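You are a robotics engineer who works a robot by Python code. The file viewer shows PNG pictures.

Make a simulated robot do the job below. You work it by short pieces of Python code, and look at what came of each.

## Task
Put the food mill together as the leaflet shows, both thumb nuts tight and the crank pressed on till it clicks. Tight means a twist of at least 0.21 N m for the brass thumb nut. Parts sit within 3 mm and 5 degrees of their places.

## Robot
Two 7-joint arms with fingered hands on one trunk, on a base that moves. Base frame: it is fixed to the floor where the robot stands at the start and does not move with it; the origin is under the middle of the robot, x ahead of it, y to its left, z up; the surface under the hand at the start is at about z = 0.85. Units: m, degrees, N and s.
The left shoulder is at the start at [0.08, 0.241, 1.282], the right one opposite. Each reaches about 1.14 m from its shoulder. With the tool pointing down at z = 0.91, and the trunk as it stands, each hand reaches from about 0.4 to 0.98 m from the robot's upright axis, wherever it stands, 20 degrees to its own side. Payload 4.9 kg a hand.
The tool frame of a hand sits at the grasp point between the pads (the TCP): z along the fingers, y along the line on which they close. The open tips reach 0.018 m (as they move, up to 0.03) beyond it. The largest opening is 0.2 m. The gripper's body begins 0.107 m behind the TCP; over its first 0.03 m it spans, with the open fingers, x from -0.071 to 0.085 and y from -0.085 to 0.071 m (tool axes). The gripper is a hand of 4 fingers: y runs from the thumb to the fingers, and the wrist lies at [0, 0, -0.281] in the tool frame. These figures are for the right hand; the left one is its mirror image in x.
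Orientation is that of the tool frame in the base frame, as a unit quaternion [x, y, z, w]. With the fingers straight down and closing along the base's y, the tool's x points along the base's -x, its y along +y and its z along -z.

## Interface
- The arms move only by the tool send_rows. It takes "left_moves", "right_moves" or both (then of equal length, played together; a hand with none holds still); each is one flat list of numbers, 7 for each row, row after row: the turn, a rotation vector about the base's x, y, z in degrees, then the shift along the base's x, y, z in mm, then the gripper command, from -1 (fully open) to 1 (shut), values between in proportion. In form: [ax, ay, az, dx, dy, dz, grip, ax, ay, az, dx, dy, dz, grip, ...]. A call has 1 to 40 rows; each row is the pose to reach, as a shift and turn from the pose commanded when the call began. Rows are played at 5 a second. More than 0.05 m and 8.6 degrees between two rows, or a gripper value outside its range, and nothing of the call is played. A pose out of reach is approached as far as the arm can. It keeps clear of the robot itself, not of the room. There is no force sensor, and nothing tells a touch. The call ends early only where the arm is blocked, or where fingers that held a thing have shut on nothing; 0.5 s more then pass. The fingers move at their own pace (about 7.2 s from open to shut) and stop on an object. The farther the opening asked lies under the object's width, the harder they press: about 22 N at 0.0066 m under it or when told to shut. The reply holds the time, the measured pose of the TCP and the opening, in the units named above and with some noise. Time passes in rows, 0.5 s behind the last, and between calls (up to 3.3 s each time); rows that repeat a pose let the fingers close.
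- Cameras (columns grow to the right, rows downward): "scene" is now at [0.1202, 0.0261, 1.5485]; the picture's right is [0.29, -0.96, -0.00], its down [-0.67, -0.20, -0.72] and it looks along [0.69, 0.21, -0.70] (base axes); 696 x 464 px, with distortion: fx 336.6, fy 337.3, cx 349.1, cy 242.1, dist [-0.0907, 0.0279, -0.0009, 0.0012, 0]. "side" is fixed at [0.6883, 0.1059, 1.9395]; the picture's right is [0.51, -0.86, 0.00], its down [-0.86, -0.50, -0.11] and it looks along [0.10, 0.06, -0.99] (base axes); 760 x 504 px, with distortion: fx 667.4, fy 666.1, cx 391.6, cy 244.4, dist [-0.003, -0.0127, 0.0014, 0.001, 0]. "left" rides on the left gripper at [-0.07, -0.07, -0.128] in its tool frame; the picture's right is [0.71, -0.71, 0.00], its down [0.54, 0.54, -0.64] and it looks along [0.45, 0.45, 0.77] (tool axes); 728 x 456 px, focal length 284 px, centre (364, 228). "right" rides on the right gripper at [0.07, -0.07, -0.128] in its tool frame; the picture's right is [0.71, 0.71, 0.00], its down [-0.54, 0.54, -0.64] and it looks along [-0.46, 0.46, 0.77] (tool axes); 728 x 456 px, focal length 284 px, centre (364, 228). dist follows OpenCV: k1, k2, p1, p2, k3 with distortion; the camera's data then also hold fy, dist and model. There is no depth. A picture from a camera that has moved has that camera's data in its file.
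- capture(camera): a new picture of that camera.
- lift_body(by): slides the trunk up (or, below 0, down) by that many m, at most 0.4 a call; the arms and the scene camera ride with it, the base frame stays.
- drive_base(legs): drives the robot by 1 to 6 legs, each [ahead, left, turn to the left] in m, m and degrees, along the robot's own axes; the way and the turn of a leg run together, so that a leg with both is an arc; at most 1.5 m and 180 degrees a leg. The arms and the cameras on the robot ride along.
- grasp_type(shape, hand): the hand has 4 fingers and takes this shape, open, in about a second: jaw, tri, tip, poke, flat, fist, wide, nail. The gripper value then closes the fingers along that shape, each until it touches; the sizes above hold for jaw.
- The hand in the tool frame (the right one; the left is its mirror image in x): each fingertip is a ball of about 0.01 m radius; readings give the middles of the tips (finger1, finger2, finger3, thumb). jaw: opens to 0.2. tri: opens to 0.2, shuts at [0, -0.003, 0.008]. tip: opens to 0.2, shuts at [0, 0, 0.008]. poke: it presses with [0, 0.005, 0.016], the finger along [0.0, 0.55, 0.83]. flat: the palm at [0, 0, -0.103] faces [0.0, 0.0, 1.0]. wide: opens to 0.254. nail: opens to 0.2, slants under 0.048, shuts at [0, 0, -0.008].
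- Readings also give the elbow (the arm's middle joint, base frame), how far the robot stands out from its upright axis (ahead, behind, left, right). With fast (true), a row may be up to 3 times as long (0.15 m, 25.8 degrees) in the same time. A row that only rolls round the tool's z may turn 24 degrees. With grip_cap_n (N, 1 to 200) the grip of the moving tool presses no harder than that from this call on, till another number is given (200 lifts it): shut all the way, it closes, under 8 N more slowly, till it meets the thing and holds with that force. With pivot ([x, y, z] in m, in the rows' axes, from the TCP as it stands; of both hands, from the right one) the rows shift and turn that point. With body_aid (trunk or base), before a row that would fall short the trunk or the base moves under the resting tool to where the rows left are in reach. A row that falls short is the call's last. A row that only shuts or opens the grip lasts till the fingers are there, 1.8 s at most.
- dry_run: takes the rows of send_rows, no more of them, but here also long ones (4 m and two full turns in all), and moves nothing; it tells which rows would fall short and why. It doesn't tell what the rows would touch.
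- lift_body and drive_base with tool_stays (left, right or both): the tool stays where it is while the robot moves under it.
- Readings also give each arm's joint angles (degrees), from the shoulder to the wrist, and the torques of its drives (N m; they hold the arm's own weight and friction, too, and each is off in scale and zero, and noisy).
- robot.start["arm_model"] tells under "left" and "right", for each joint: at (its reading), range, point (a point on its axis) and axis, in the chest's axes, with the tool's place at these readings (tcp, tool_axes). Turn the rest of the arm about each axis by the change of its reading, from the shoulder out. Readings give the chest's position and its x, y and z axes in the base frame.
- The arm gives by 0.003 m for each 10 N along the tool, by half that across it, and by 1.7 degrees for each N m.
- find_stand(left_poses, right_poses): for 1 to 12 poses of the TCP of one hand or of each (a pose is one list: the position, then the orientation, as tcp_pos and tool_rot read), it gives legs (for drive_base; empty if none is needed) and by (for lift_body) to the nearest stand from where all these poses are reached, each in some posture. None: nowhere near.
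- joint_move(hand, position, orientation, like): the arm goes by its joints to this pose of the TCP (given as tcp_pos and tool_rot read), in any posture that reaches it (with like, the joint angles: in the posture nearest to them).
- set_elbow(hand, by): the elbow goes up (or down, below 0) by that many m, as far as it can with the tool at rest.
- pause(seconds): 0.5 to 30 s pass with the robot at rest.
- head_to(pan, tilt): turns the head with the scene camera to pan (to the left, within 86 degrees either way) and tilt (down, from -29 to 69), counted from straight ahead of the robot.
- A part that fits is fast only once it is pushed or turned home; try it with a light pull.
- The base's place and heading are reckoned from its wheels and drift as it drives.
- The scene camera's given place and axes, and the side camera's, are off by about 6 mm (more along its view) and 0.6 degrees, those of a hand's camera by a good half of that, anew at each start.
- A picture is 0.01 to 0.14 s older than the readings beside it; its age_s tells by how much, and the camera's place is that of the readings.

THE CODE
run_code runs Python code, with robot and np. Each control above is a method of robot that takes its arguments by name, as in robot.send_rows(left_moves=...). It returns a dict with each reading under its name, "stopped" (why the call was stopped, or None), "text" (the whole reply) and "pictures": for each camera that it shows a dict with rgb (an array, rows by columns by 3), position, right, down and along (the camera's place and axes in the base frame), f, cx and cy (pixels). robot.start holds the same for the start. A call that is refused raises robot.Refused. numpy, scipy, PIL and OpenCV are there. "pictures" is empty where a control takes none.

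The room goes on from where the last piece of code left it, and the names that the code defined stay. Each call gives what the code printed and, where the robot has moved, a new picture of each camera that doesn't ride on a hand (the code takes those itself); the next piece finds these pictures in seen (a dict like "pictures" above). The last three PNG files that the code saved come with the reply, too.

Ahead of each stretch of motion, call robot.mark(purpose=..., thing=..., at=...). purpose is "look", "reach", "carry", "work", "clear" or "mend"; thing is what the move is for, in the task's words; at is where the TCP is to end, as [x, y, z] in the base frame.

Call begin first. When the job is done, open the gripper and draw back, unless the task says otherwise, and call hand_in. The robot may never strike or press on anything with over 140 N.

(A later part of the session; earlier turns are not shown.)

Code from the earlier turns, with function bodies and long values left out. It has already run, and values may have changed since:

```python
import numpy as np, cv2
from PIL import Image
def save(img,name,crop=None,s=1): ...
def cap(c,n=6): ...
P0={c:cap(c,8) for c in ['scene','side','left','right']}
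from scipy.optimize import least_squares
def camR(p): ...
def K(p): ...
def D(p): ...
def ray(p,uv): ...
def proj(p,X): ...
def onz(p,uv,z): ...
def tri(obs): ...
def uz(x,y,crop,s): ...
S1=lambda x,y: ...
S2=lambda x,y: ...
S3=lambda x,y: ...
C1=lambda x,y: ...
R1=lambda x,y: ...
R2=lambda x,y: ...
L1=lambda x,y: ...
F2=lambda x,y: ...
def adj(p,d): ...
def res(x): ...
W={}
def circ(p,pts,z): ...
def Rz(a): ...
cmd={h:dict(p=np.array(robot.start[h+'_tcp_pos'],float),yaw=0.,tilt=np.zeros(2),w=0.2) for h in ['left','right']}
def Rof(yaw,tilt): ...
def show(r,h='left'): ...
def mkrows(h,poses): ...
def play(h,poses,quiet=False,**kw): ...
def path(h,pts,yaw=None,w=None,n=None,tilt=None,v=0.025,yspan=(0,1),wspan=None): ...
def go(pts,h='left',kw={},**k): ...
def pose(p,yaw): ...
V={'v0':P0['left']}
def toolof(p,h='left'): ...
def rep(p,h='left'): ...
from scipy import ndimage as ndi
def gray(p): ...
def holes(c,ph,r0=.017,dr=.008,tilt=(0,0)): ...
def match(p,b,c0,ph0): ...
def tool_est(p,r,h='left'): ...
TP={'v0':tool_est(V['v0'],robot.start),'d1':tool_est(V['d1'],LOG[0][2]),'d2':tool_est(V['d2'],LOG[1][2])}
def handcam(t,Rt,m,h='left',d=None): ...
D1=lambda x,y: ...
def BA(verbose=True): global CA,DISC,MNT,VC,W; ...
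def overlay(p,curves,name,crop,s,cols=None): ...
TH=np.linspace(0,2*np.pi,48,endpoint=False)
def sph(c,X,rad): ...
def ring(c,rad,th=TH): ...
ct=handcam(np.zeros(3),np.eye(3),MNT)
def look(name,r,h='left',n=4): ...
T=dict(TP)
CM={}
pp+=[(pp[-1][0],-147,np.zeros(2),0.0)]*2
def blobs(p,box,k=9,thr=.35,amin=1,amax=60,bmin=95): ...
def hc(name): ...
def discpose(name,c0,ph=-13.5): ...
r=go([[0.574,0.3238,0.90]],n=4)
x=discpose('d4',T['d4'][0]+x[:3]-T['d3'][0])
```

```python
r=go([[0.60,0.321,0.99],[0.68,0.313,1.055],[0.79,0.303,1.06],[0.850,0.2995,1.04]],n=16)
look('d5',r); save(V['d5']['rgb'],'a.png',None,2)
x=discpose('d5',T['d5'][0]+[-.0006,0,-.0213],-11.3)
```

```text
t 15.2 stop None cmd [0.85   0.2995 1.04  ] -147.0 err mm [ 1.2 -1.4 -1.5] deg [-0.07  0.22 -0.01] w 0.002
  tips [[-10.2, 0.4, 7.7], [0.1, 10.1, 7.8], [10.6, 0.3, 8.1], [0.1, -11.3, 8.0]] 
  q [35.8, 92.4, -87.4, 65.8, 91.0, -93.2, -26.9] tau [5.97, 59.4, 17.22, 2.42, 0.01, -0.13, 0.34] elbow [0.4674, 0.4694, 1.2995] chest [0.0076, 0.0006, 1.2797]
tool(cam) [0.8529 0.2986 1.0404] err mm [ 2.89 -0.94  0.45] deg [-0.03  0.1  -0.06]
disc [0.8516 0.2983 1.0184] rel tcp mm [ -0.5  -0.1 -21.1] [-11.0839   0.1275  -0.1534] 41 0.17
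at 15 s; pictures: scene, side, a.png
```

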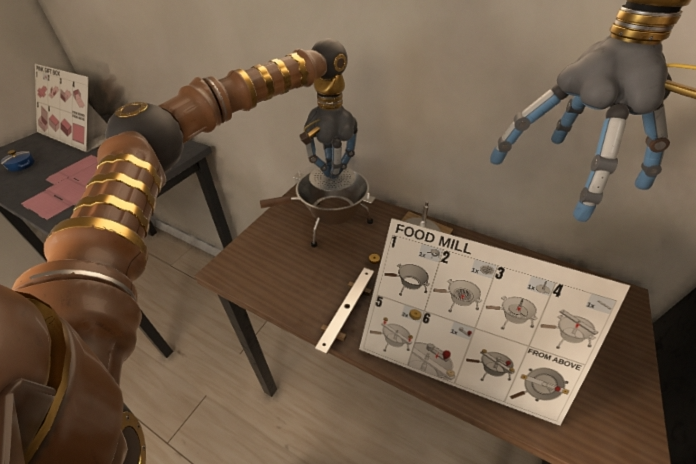

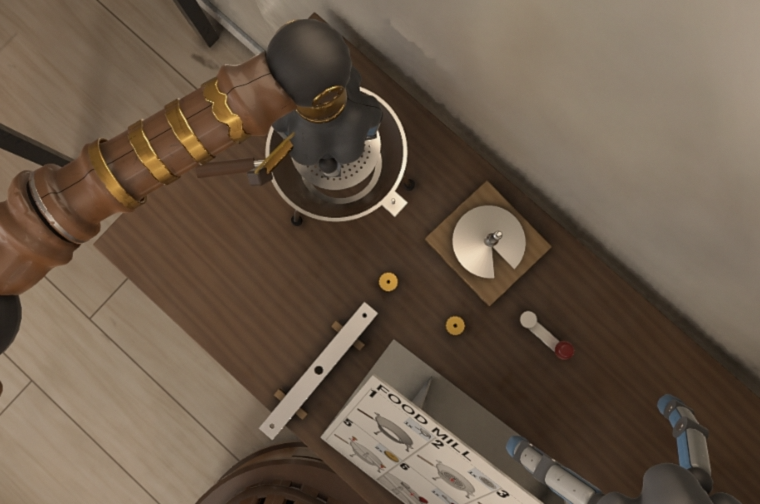

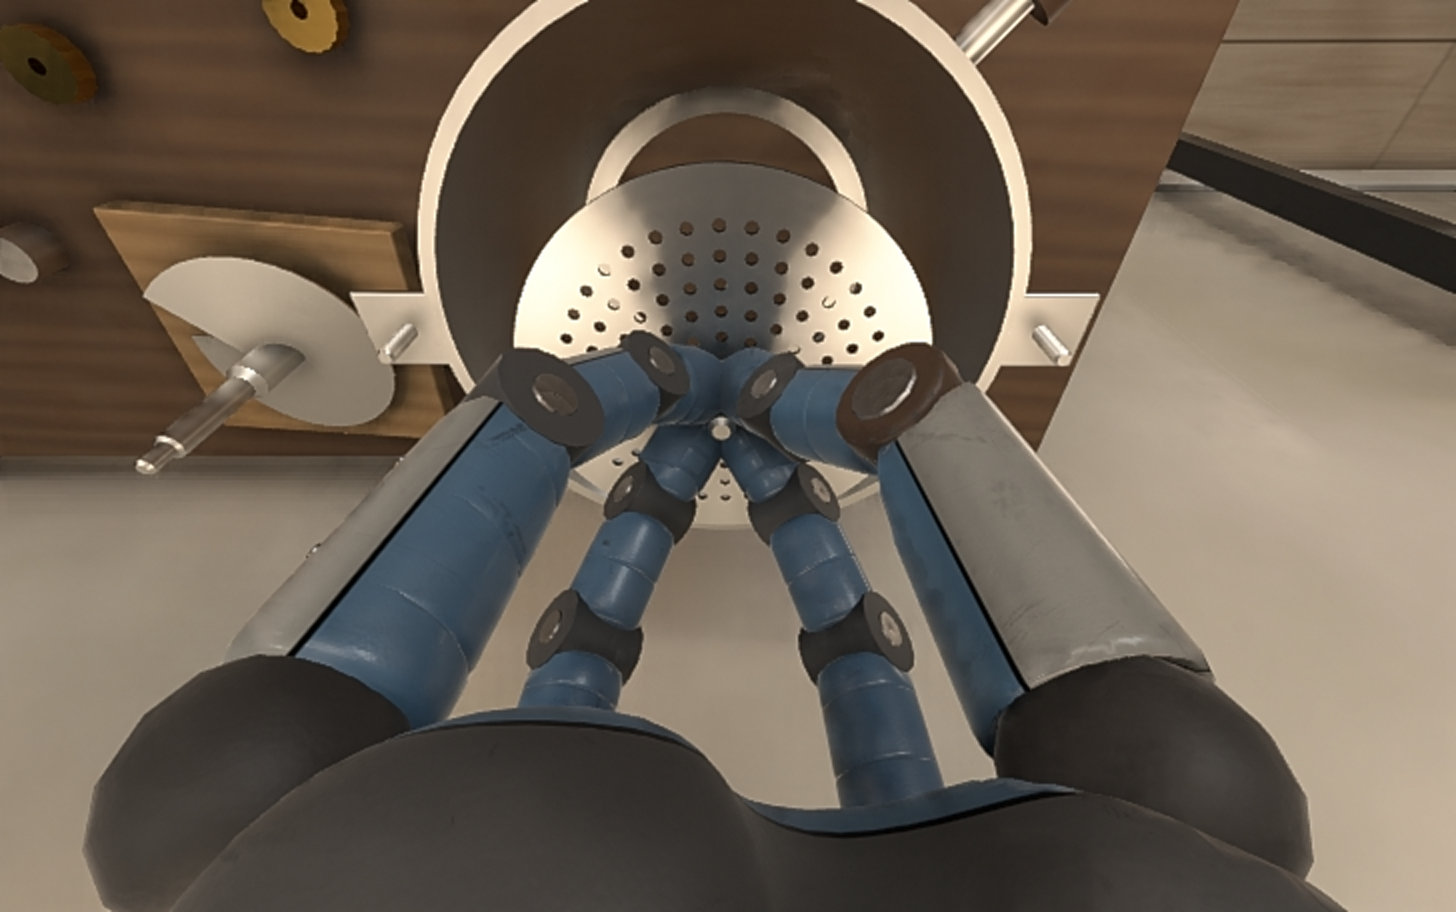

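```python
def edges(p,U,Tn,rng=3,sign=0,minc=8,g=None):
    # U points, Tn tangents (image). normal = (ty,-tx)
    g=gray(p) if g is None else g
    N=np.c_[Tn[:,1],-Tn[:,0]];N/=np.linalg.norm(N,axis=1)[:,None]+1e-12
    ts=np.arange(-rng-1,rng+1.01,.125);E=[];ok=[]
    for u,n in zip(U,N):
        tt=np.array([-n[1],n[0]]);pr=0
        for o in (-.7,0,.7):
            q=u+o*tt+ts[:,None]*n;pr=pr+ndi.map_coordinates(g,[q[:,1],q[:,0]],order=1,mode='nearest')/3
        d=ndi.gaussian_filter1d(pr,4,order=1,mode='nearest')*8; d=np.abs(d) if sign==0 else d*sign
        d[np.abs(ts)>rng]=-1;j=np.argmax(d);E.append(u+ts[j]*n)
        ok.append(d[j]>minc and abs(ts[j])<rng-.1 and 2<u[0]<g.shape[1]-3 and 2<u[1]<g.shape[0]-3)
    return np.array(E),N,np.array(ok)
def circ_edges(p,c,cen,rad,th,rng=3,sign=0,minc=8,g=None,Rm=np.eye(3)):
    f=lambda th:np.array(cen)+ring([0,0,0],rad,th)@Rm.T
    U=proj(c,f(th));Tn=proj(c,f(th+1e-3))-U
    E,N,ok=edges(p,U,Tn,rng,sign,minc,g);return E[ok],N[ok],th[ok]
def arcs(*a,step=3): return np.radians(np.concatenate([np.arange(x,y,step) for x,y in a]))
def fitcircs(x,model,specs,its=(3,2,1.2),prior=None):
    # model(x)-> list of (centre,radius); specs: (pic,cam,index,angles)
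    for rng in its:
        M=model(x);Ed=[circ_edges(p,c,M[i][0],M[i][1],th,rng) for p,c,i,th in specs]
        def res(x):
            M=model(x);r=[((np.atleast_2d(proj(c,ring(M[i][0],M[i][1],e[2])))-e[0])*e[1]).sum(1) for (p,c,i,th),e in zip(specs,Ed) if len(e[2])]
            return np.concatenate(r+([prior(x)] if prior else []))
        s=least_squares(res,x,loss='cauchy',f_scale=.3,x_scale=.001);x=s.x
    print('n',len(s.fun),'med',round(np.median(np.abs(s.fun)),3));return x,Ed
bowlm=lambda x:[([x[0],x[1],x[2]],x[4]),([x[0],x[1],x[2]],x[5]),([x[0],x[1],x[3]],x[6]),([x[0],x[1],x[3]],x[7])]
c5=hc('d5');a5=arcs((80,255))
x0=np.array([.85,.2995,.986,.909,.104,.0975,.054,.065])
xs,_=fitcircs(x0,bowlm,[(P0['side'],VC['side'],i,arcs((0,360))) for i in range(4)],its=(2,1.5,1),prior=lambda x:np.array([(x[2]-.986)*1e4]));print(xs)
xb,Ed=fitcircs(xs,bowlm,[(V['d5'],c5,i,a5) for i in range(4)],prior=lambda x:np.array([(x[4]+x[5]-xs[4]-xs[5])*1e4]));print(xb)
overlay(V['d5'],[proj(c5,ring(*m)) for m in bowlm(xb)]+[proj(c5,[W['studR'],W['studL'],W['earR1'],W['earR2'],W['sp_top'],W['nut1']])],'a.png',(160,0,560,220),4)
save(V['d5']['rgb'],'b.png',(55,115,235,250),8)
save(V['d5']['rgb'],'c.png',(490,135,560,195),12)
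```

```text
n 470 med 0.121
[0.8497 0.2993 0.986  0.9075 0.1036 0.0979 0.0546 0.0648]
n 172 med 0.089
[0.8501 0.2989 0.9856 0.908  0.1034 0.0981 0.0553 0.0648]
at 15 s; pictures: a.png, b.png, c.png
```

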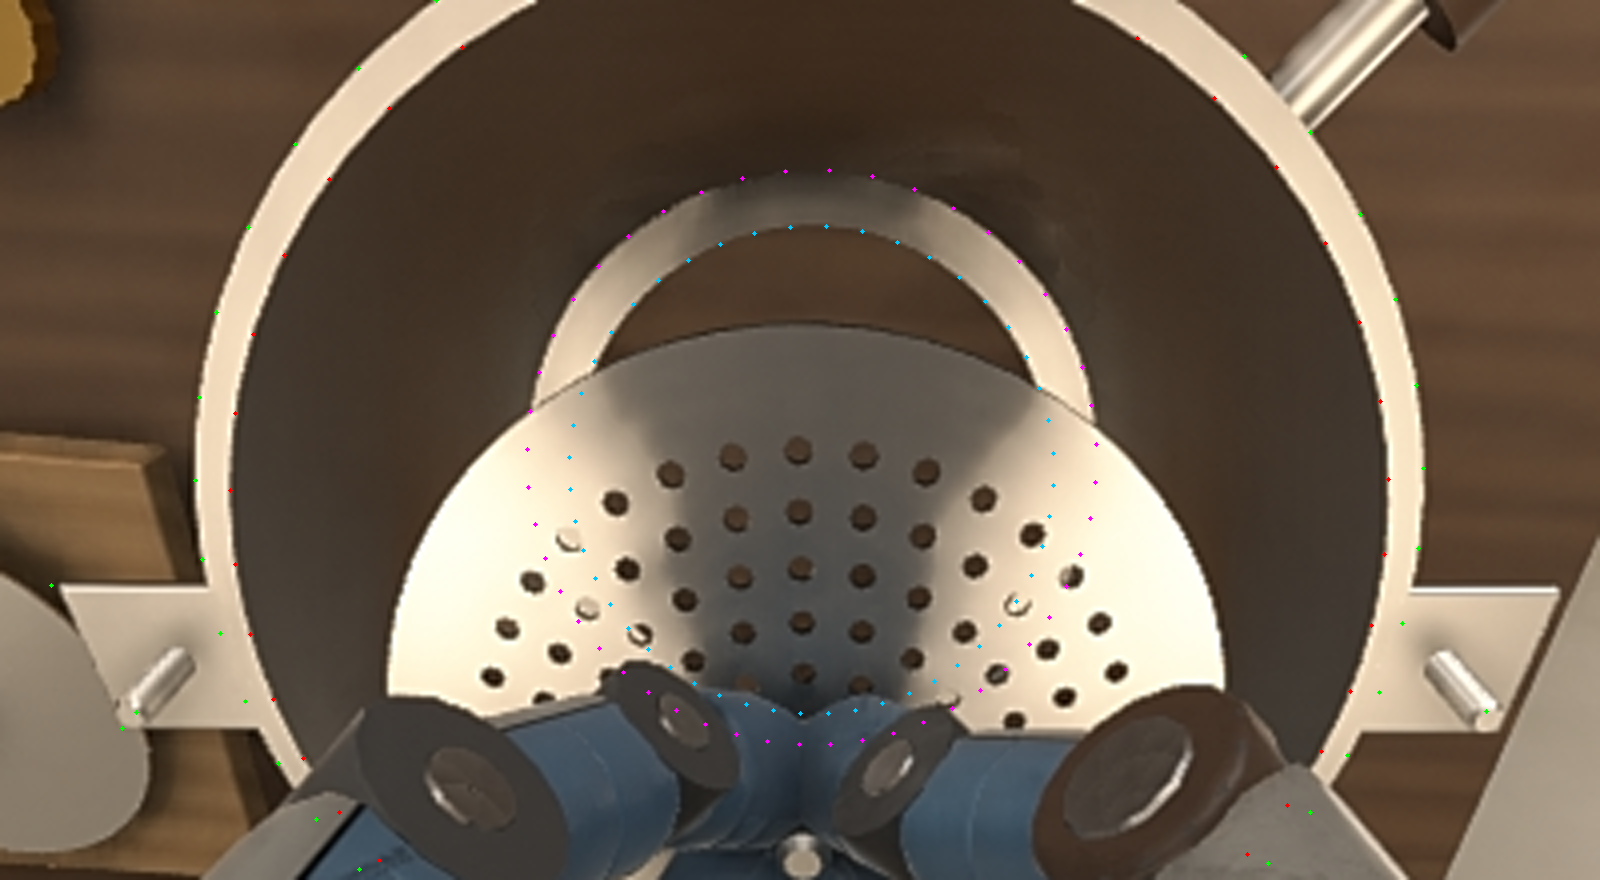

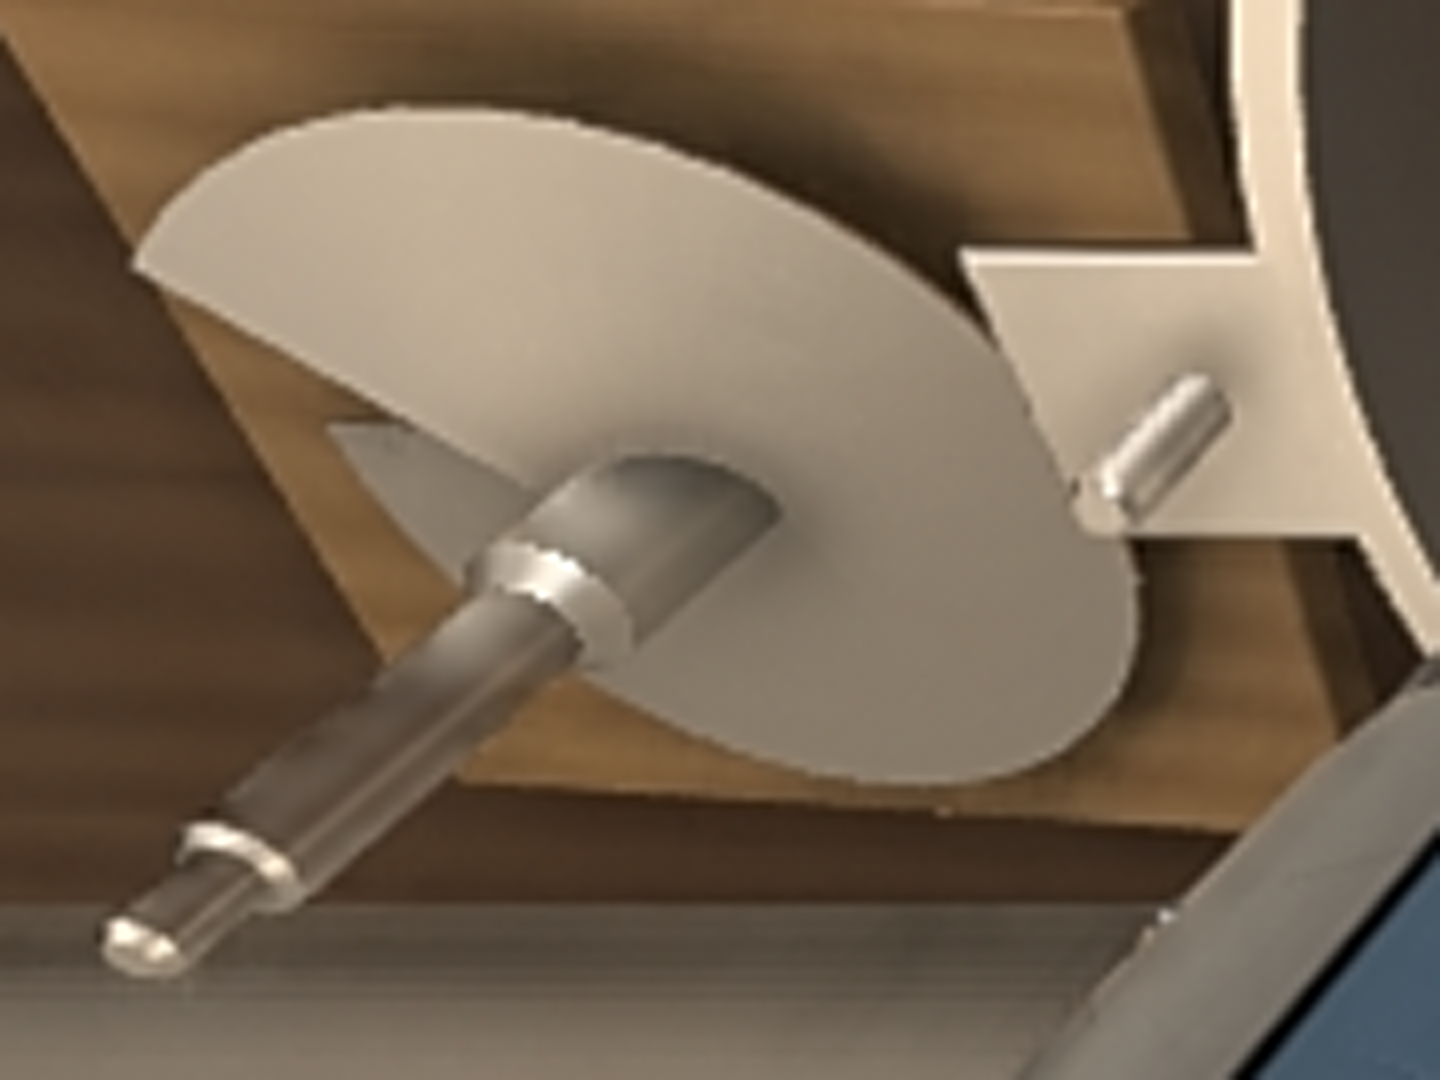

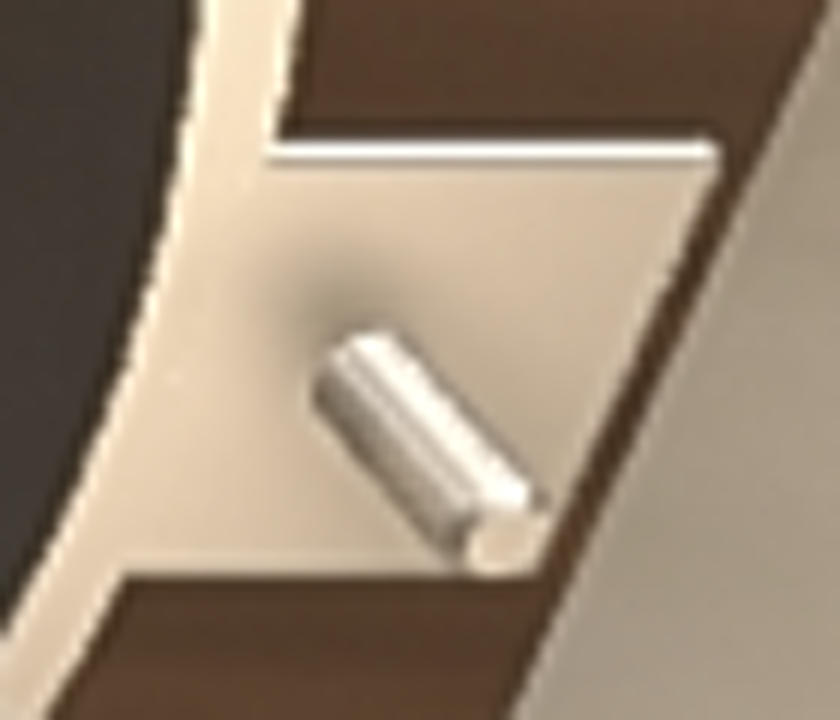

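```python
r=go([[0.8488,0.3001,0.99],[0.8487,0.3001,0.938]],n=8,yaw=-147.5)
look('d6',r); 
x=discpose('d6',T['d6'][0]+[-.0006,0,-.0213],-11.6)
c6=hc('d6')
xb6,Ed=fitcircs(xb,bowlm,[(V['d6'],c6,i,arcs((90,245))) for i in range(2)],prior=lambda x:(x[3:]-xb[3:])*3e4);print(xb6)
overlay(V['d6'],[proj(c6,ring(*m)) for m in bowlm(xb6)],'a.png',(0,0,728,456),2)
```

```text
t 17.2 stop None cmd [0.8487 0.3001 0.938 ] -147.5 err mm [ 1.6 -0.7  0.2] deg [ 0.12  0.39 -0.09] w 0.002
  tips [[-10.2, 0.4, 7.7], [0.1, 10.1, 7.8], [10.6, 0.3, 8.1], [0.1, -11.3, 8.0]] 
  q [35.8, 85.7, -91.2, 65.5, 86.5, -87.1, -27.6] tau [3.34, 58.47, 17.51, 3.43, -0.08, -0.12, 0.31] elbow [0.466, 0.4679, 1.2459] chest [0.0067, -0.0001, 1.282]
tool(cam) [0.8496 0.3006 0.9376] err mm [ 0.85  0.54 -0.42] deg [0.02 0.19 0.08]
disc [0.8494 0.3    0.9167] rel tcp mm [ -0.6  -0.  -21.2] [-11.4652   0.3916   0.3397] 47 0.13
n 42 med 0.182
[0.8497 0.2957 0.9831 0.908  0.1034 0.0981 0.0553 0.0648]
at 17 s; pictures: scene, side, a.png
```

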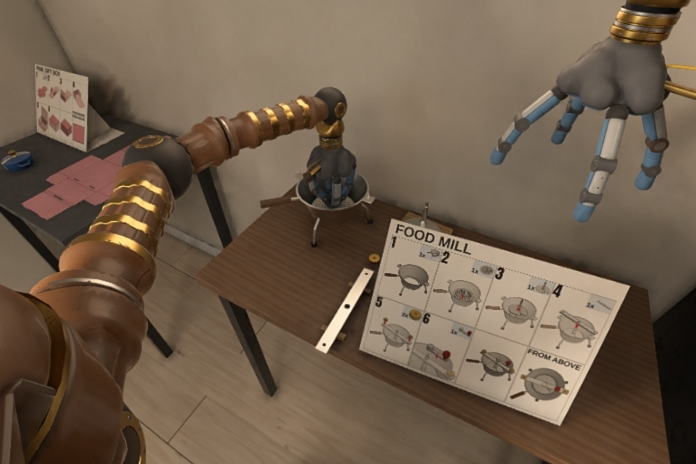

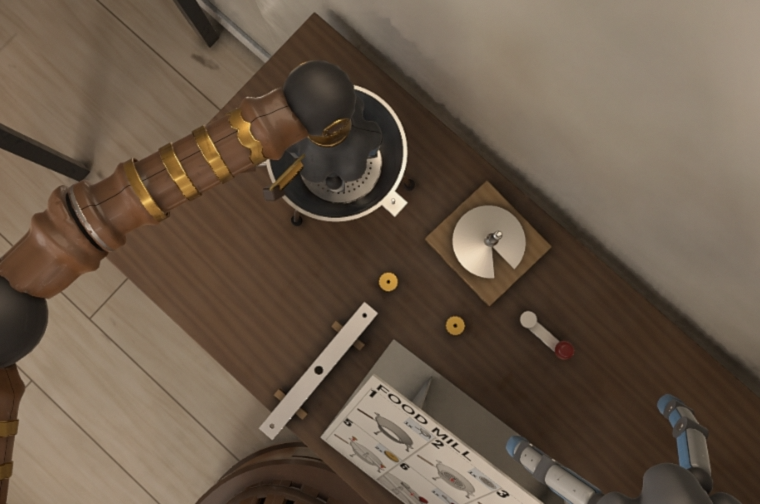

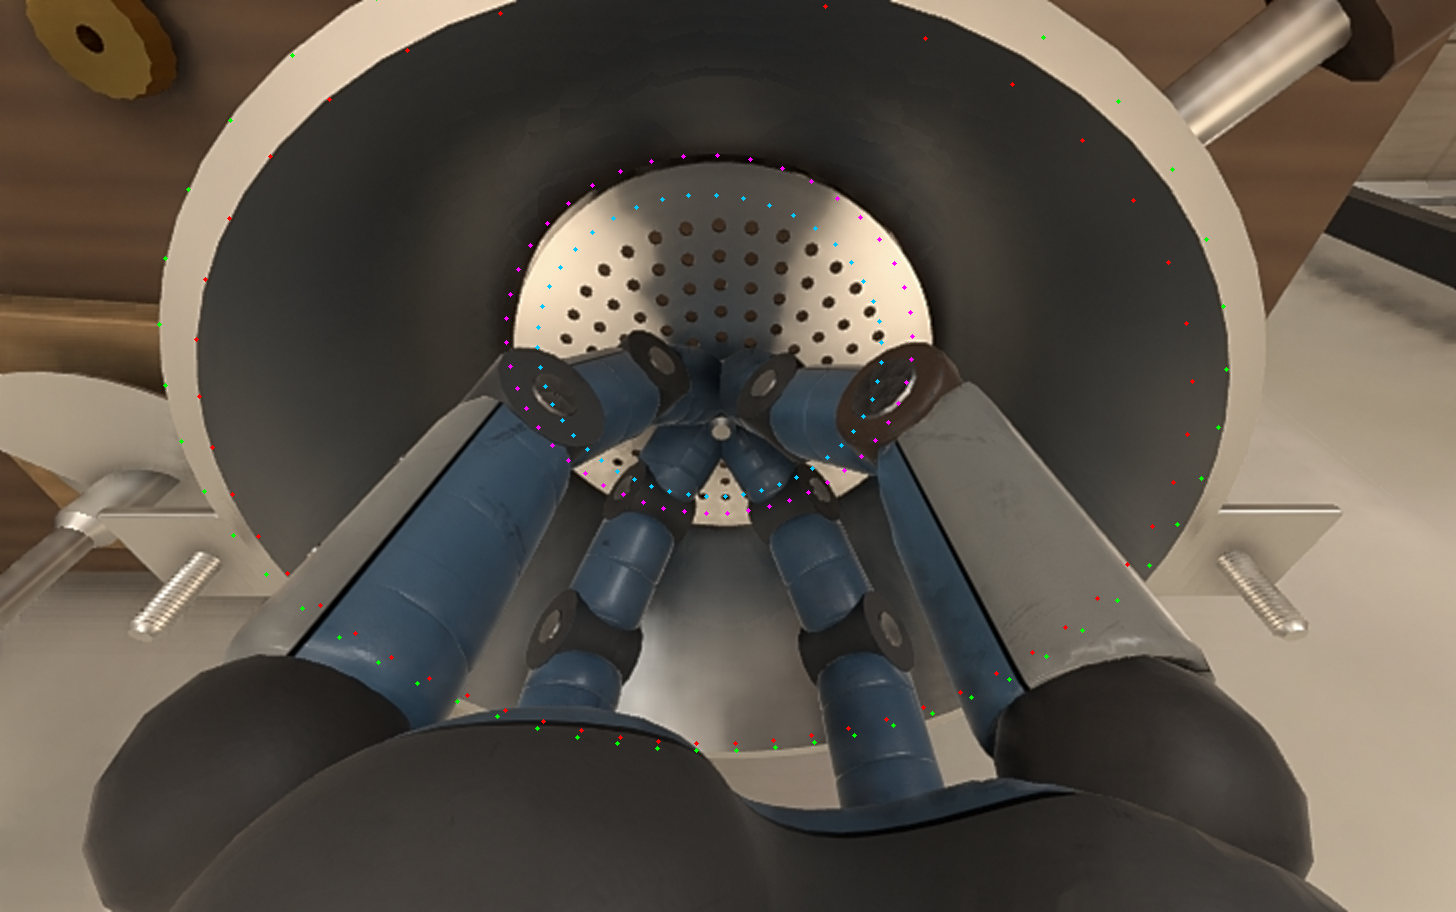

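```python
def fitcircs(x,model,specs,its=(3,2,1.2),prior=None,minc=8):
    for rng in its:
        M=model(x);Ed=[circ_edges(p,c,M[i][0],M[i][1],th,rng,sg,minc) for p,c,i,th,sg in specs]
        def res(x):
            M=model(x);r=[((np.atleast_2d(proj(c,ring(M[i][0],M[i][1],e[2])))-e[0])*e[1]).sum(1) for (p,c,i,th,sg),e in zip(specs,Ed) if len(e[2])]
            return np.concatenate(r+([prior(x)] if prior else []))
        s=least_squares(res,x,loss='soft_l1',f_scale=.3,x_scale=.001);x=s.x
    print('n',len(s.fun),'med',round(np.median(np.abs(s.fun)),3));return x,Ed
def fitbowl(name,x0,ar=((90,245),),its=(8,4,2,1.2)):
    c=hc(name);x,_=fitcircs(np.array(x0[:3]),lambda x:[(x,.1034),(x,.0981)],[(V[name],c,i,arcs(*ar),sg) for i,sg in [(0,1),(1,-1)]],its=its);print('bowl',x);return x
b6=fitbowl('d6',xb);b5=fitbowl('d5',xb)
save(V['d6']['rgb'],'a.png',(40,240,150,330),8);save(V['d6']['rgb'],'b.png',(580,240,690,330),8)
```

```text
n 73 med 0.407
bowl [0.8493 0.2992 0.9865]
n 70 med 0.066
bowl [0.8501 0.2988 0.9856]
at 17 s; pictures: a.png, b.png
```

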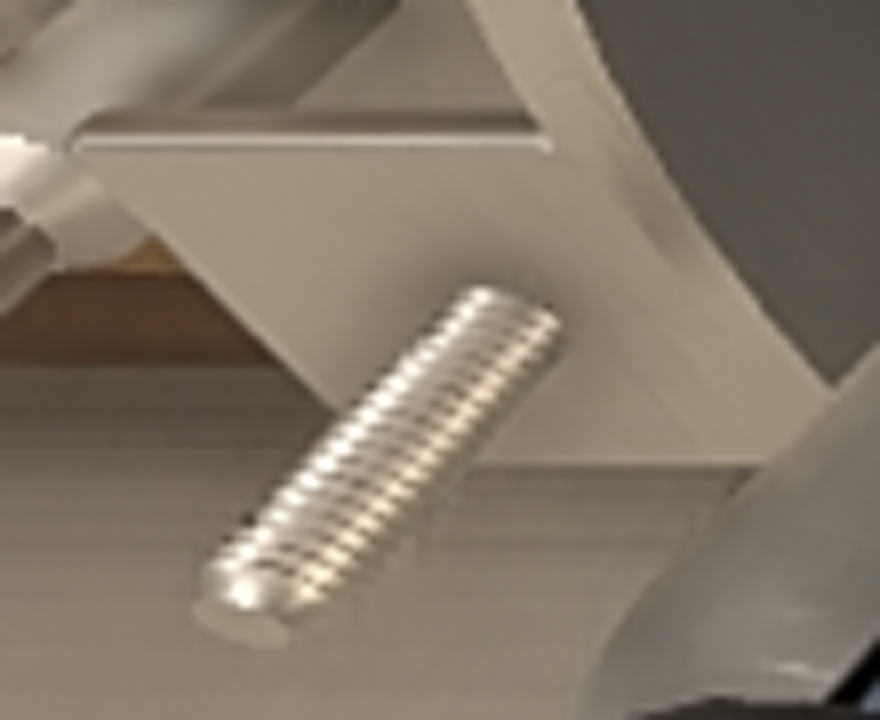

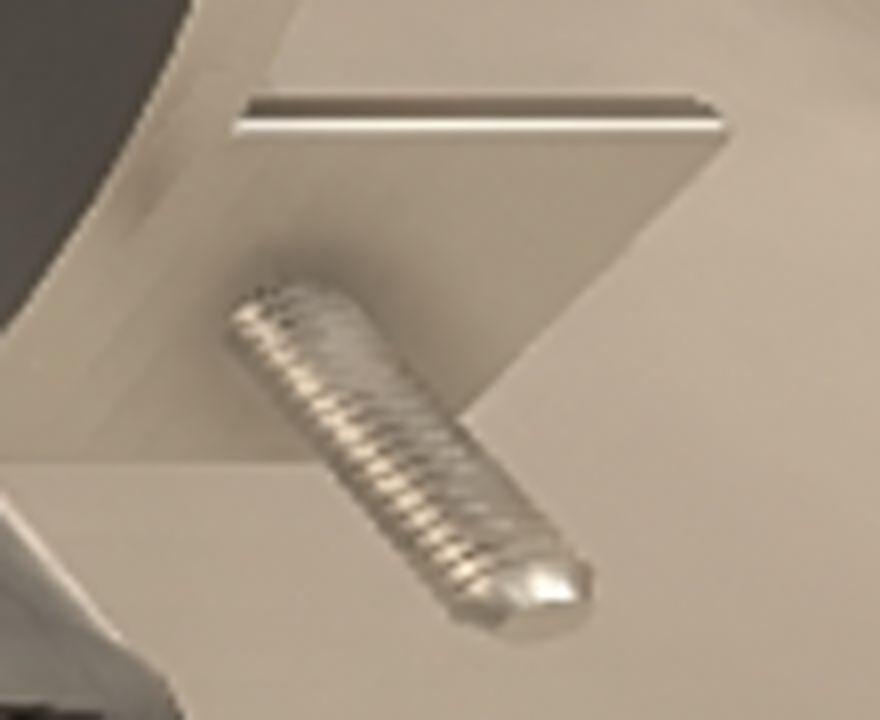

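```python
r=go([[0.8486,0.2993,0.9345],[0.8486,0.2993,0.9295]],n=4)
look('d7',r); 
x=discpose('d7',T['d7'][0]+[-.0006,0,-.0213],-11.6); b7=fitbowl('d7',b6); print('disc - bowl',(x[:3]-b7)*1e3)
save(V['d7']['rgb'],'a.png',(220,50,500,300),3)
```

```text
t 18.3 stop None cmd [0.8486 0.2993 0.9295] -147.5 err mm [ 0.4 -0.4 -0.1] deg [ 0.12  0.39 -0.09] w 0.002
  tips [[-10.2, 0.4, 7.7], [0.1, 10.1, 7.8], [10.6, 0.3, 8.1], [0.1, -11.3, 8.0]] 
  q [35.8, 85.1, -91.4, 65.5, 86.0, -86.7, -27.6] tau [4.43, 58.95, 16.88, 3.42, 0.02, -0.23, 0.37] elbow [0.4634, 0.4673, 1.2413] chest [0.0067, -0.0002, 1.282]
tool(cam) [0.8496 0.2995 0.9287] err mm [ 0.97  0.2  -0.85] deg [0.03 0.32 0.09]
disc [0.8487 0.2991 0.9079] rel tcp mm [ -0.6  -0.1 -21.1] [-11.4751   0.1391   0.2219] 47 0.13
n 68 med 0.42
bowl [0.8493 0.299  0.9857]
disc - bowl [ -0.5628   0.062  -77.7956]
at 18 s; pictures: scene, side, a.png
```

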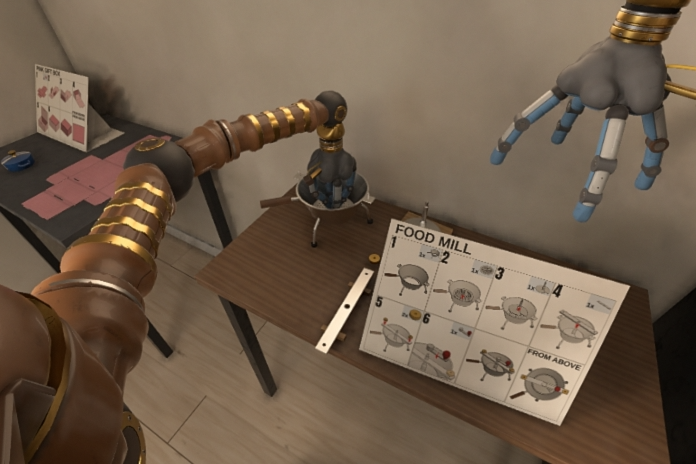

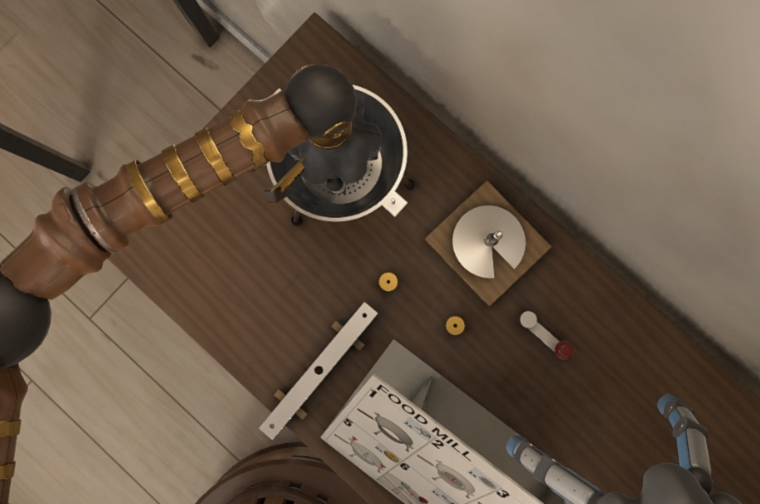

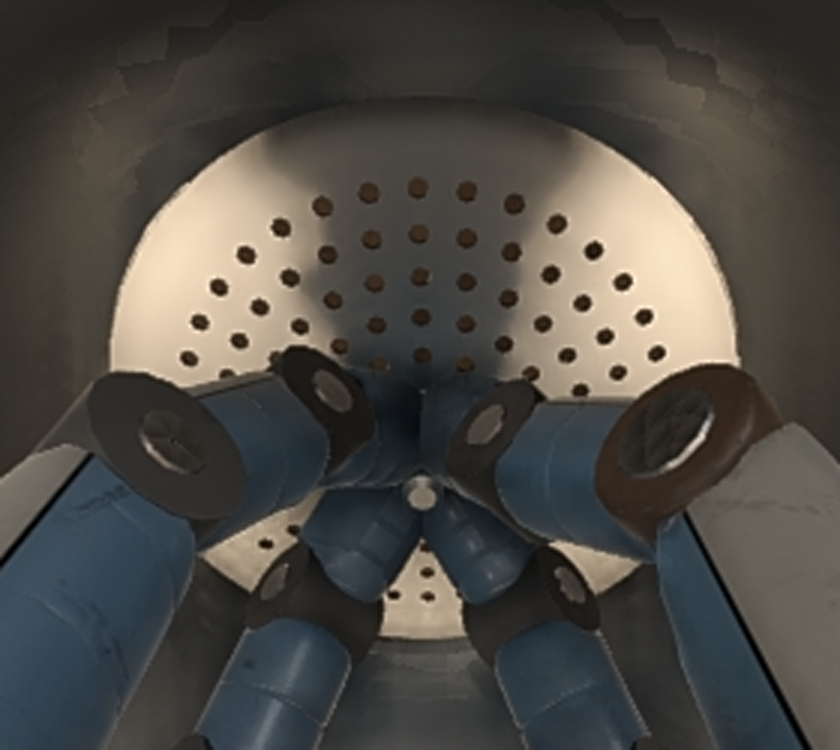

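```python
r=go([[0.8490,0.2993,0.927]],n=2)
look('d8',r); 
x=discpose('d8',T['d8'][0]+[-.0006,0,-.0213],-11.6); b8=fitbowl('d8',b7); print('disc - bowl',(x[:3]-b8)*1e3)
```

```text
t 18.9 stop None cmd [0.849  0.2993 0.927 ] -147.5 err mm [-0.3 -0.8  2.1] deg [ 0.01  0.36 -0.09] w 0.0023
  tips [[-10.2, 0.4, 7.7], [0.1, 10.1, 7.8], [10.6, 0.3, 8.1], [0.1, -11.3, 8.0]] 
  q [35.7, 85.0, -91.4, 65.5, 86.0, -86.6, -27.6] tau [3.51, 53.38, 14.55, 3.4, -0.04, -0.12, 0.34] elbow [0.4645, 0.4658, 1.2397] chest [0.0068, -0.0001, 1.2801]
tool(cam) [0.8493 0.2991 0.9284] err mm [ 0.29 -0.18  1.44] deg [0.04 0.26 0.09]
disc [0.8484 0.2987 0.9079] rel tcp mm [ -0.6  -0.1 -20.9] [-11.4286   0.0329   0.234 ] 45 0.13
n 71 med 0.354
bowl [0.8492 0.299  0.9856]
disc - bowl [ -0.83    -0.3282 -77.7672]
at 19 s; pictures: scene, side
```

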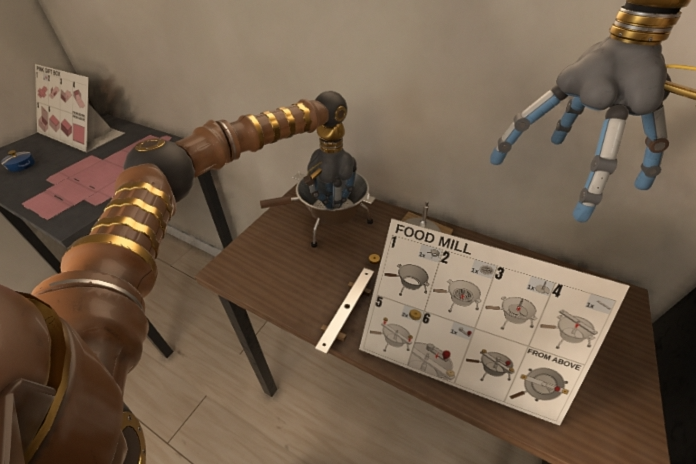

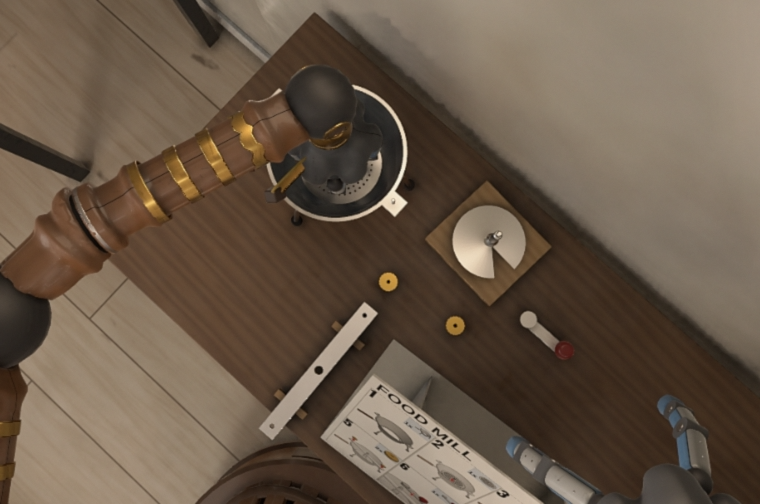

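```python
Z2=np.zeros(2)
robot.mark(purpose='clear',thing='sieve disc',at=[0.85,0.29,1.04])
c=cmd['left']
pp=[(c['p'],c['yaw'],Z2,0.03)]+path('left',[[0.849,0.2993,0.98],[0.8495,0.292,1.04]],w=0.034,n=7)
r=play('left',pp)
look('d9',r); save(V['d9']['rgb'],'a.png',None,2)
b=blobs(V['d9'],(285,40,440,180),9,bmin=45,amin=2)
x,i,bb,e=match(hc('d9'),b,np.array([.849,.299,.908]),np.radians(-11.4));print(x[:3],np.degrees(x[3:]),len(i),e)
b9=fitbowl('d9',b8); print('disc - bowl',(x[:3]-b9)*1e3)
```

```text
t 22.3 stop None cmd [0.8495 0.292  1.04  ] -147.5 err mm [ 0.3 -1.4 -0.7] deg [ 0.12  0.39 -0.09] w 0.0354
  tips [[-27.0, -0.4, 7.6], [0.1, 26.6, 8.1], [27.5, -0.3, 7.7], [0.1, -26.2, 8.6]] 
  q [35.3, 92.1, -87.1, 66.1, 90.7, -93.5, -26.6] tau [4.84, 56.82, 16.17, 3.54, -0.1, -0.01, 0.33] elbow [0.4653, 0.4667, 1.2986] chest [0.0073, -0.0, 1.2803]
tool(cam) [0.8518 0.291  1.0398] err mm [ 2.29 -1.   -0.25] deg [-0.    0.21  0.02]
[0.8491 0.299  0.9077] [-11.4244   0.152    0.0472] 114 0.06670641538739078
n 70 med 0.069
bowl [0.8499 0.2992 0.9852]
disc - bowl [ -0.8605  -0.2526 -77.4821]
at 22 s; pictures: scene, side, a.png
```

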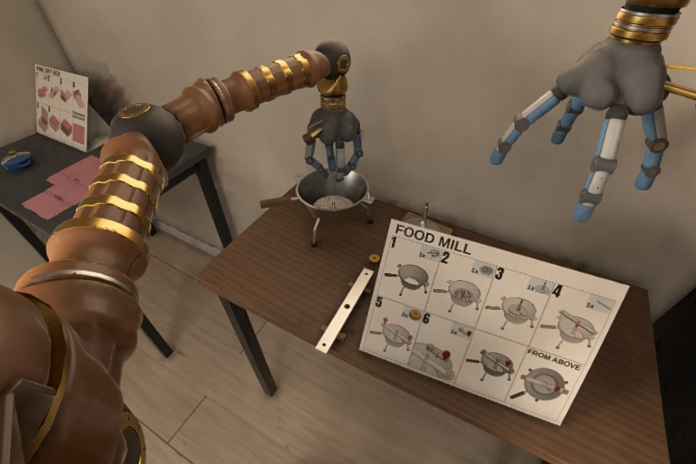

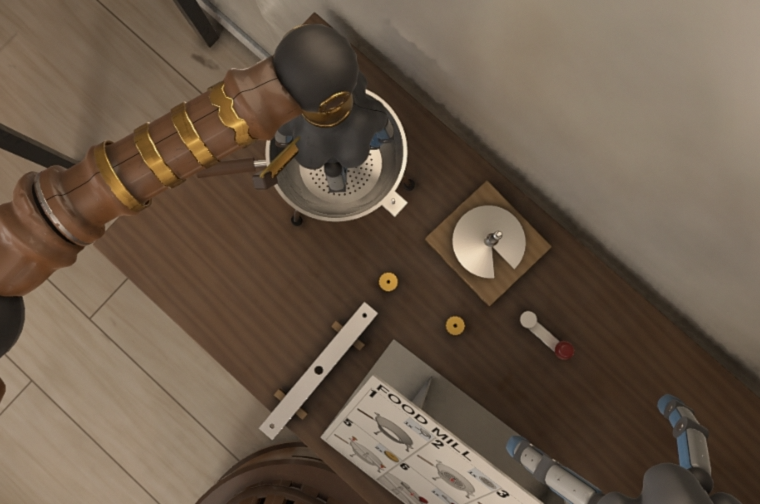

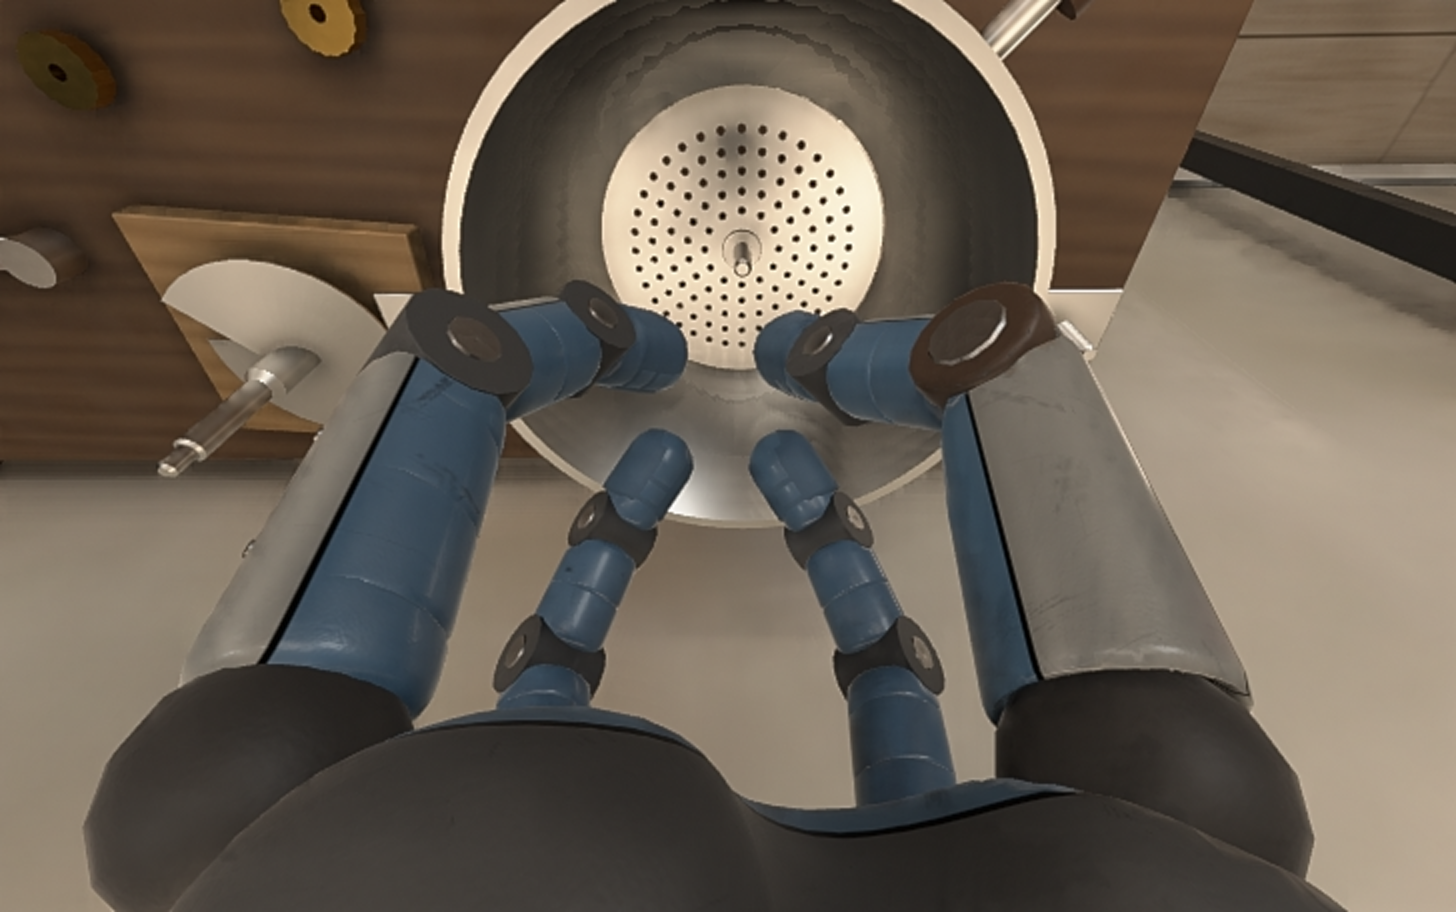

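```python
PIN_REL=np.array([-.00085,-.0003,-.0777])
robot.mark(purpose='reach',thing='blade',at=[0.865,0.0345,0.953])
r=go([[0.853,0.21,1.052],[0.861,0.08,1.048],[0.864,0.0355,1.018]],n=12,yaw=-151)
look('b1',r); save(V['b1']['rgb'],'a.png',None,2);save(V['b1']['rgb'],'b.png',(270,20,450,220),6)
```

```text
t 25.8 stop None cmd [0.864  0.0355 1.018 ] -151.0 err mm [ 0.7 -0.7 -1.3] deg [0.05 0.25 0.18] w 0.0354
  tips [[-27.0, -0.4, 7.6], [0.1, 26.6, 8.1], [27.5, -0.3, 7.7], [0.1, -26.2, 8.6]] 
  q [11.0, 91.1, -88.5, 53.7, 89.9, -91.7, -18.2] tau [3.87, 60.19, 14.69, 3.75, 0.09, -0.26, 0.31] elbow [0.5263, 0.2858, 1.2916] chest [0.0068, -0.0008, 1.2804]
tool(cam) [0.8647 0.0356 1.0182] err mm [0.7  0.1  0.15] deg [0.06 0.19 0.15]
at 26 s; pictures: scene, side, a.png, b.png
```

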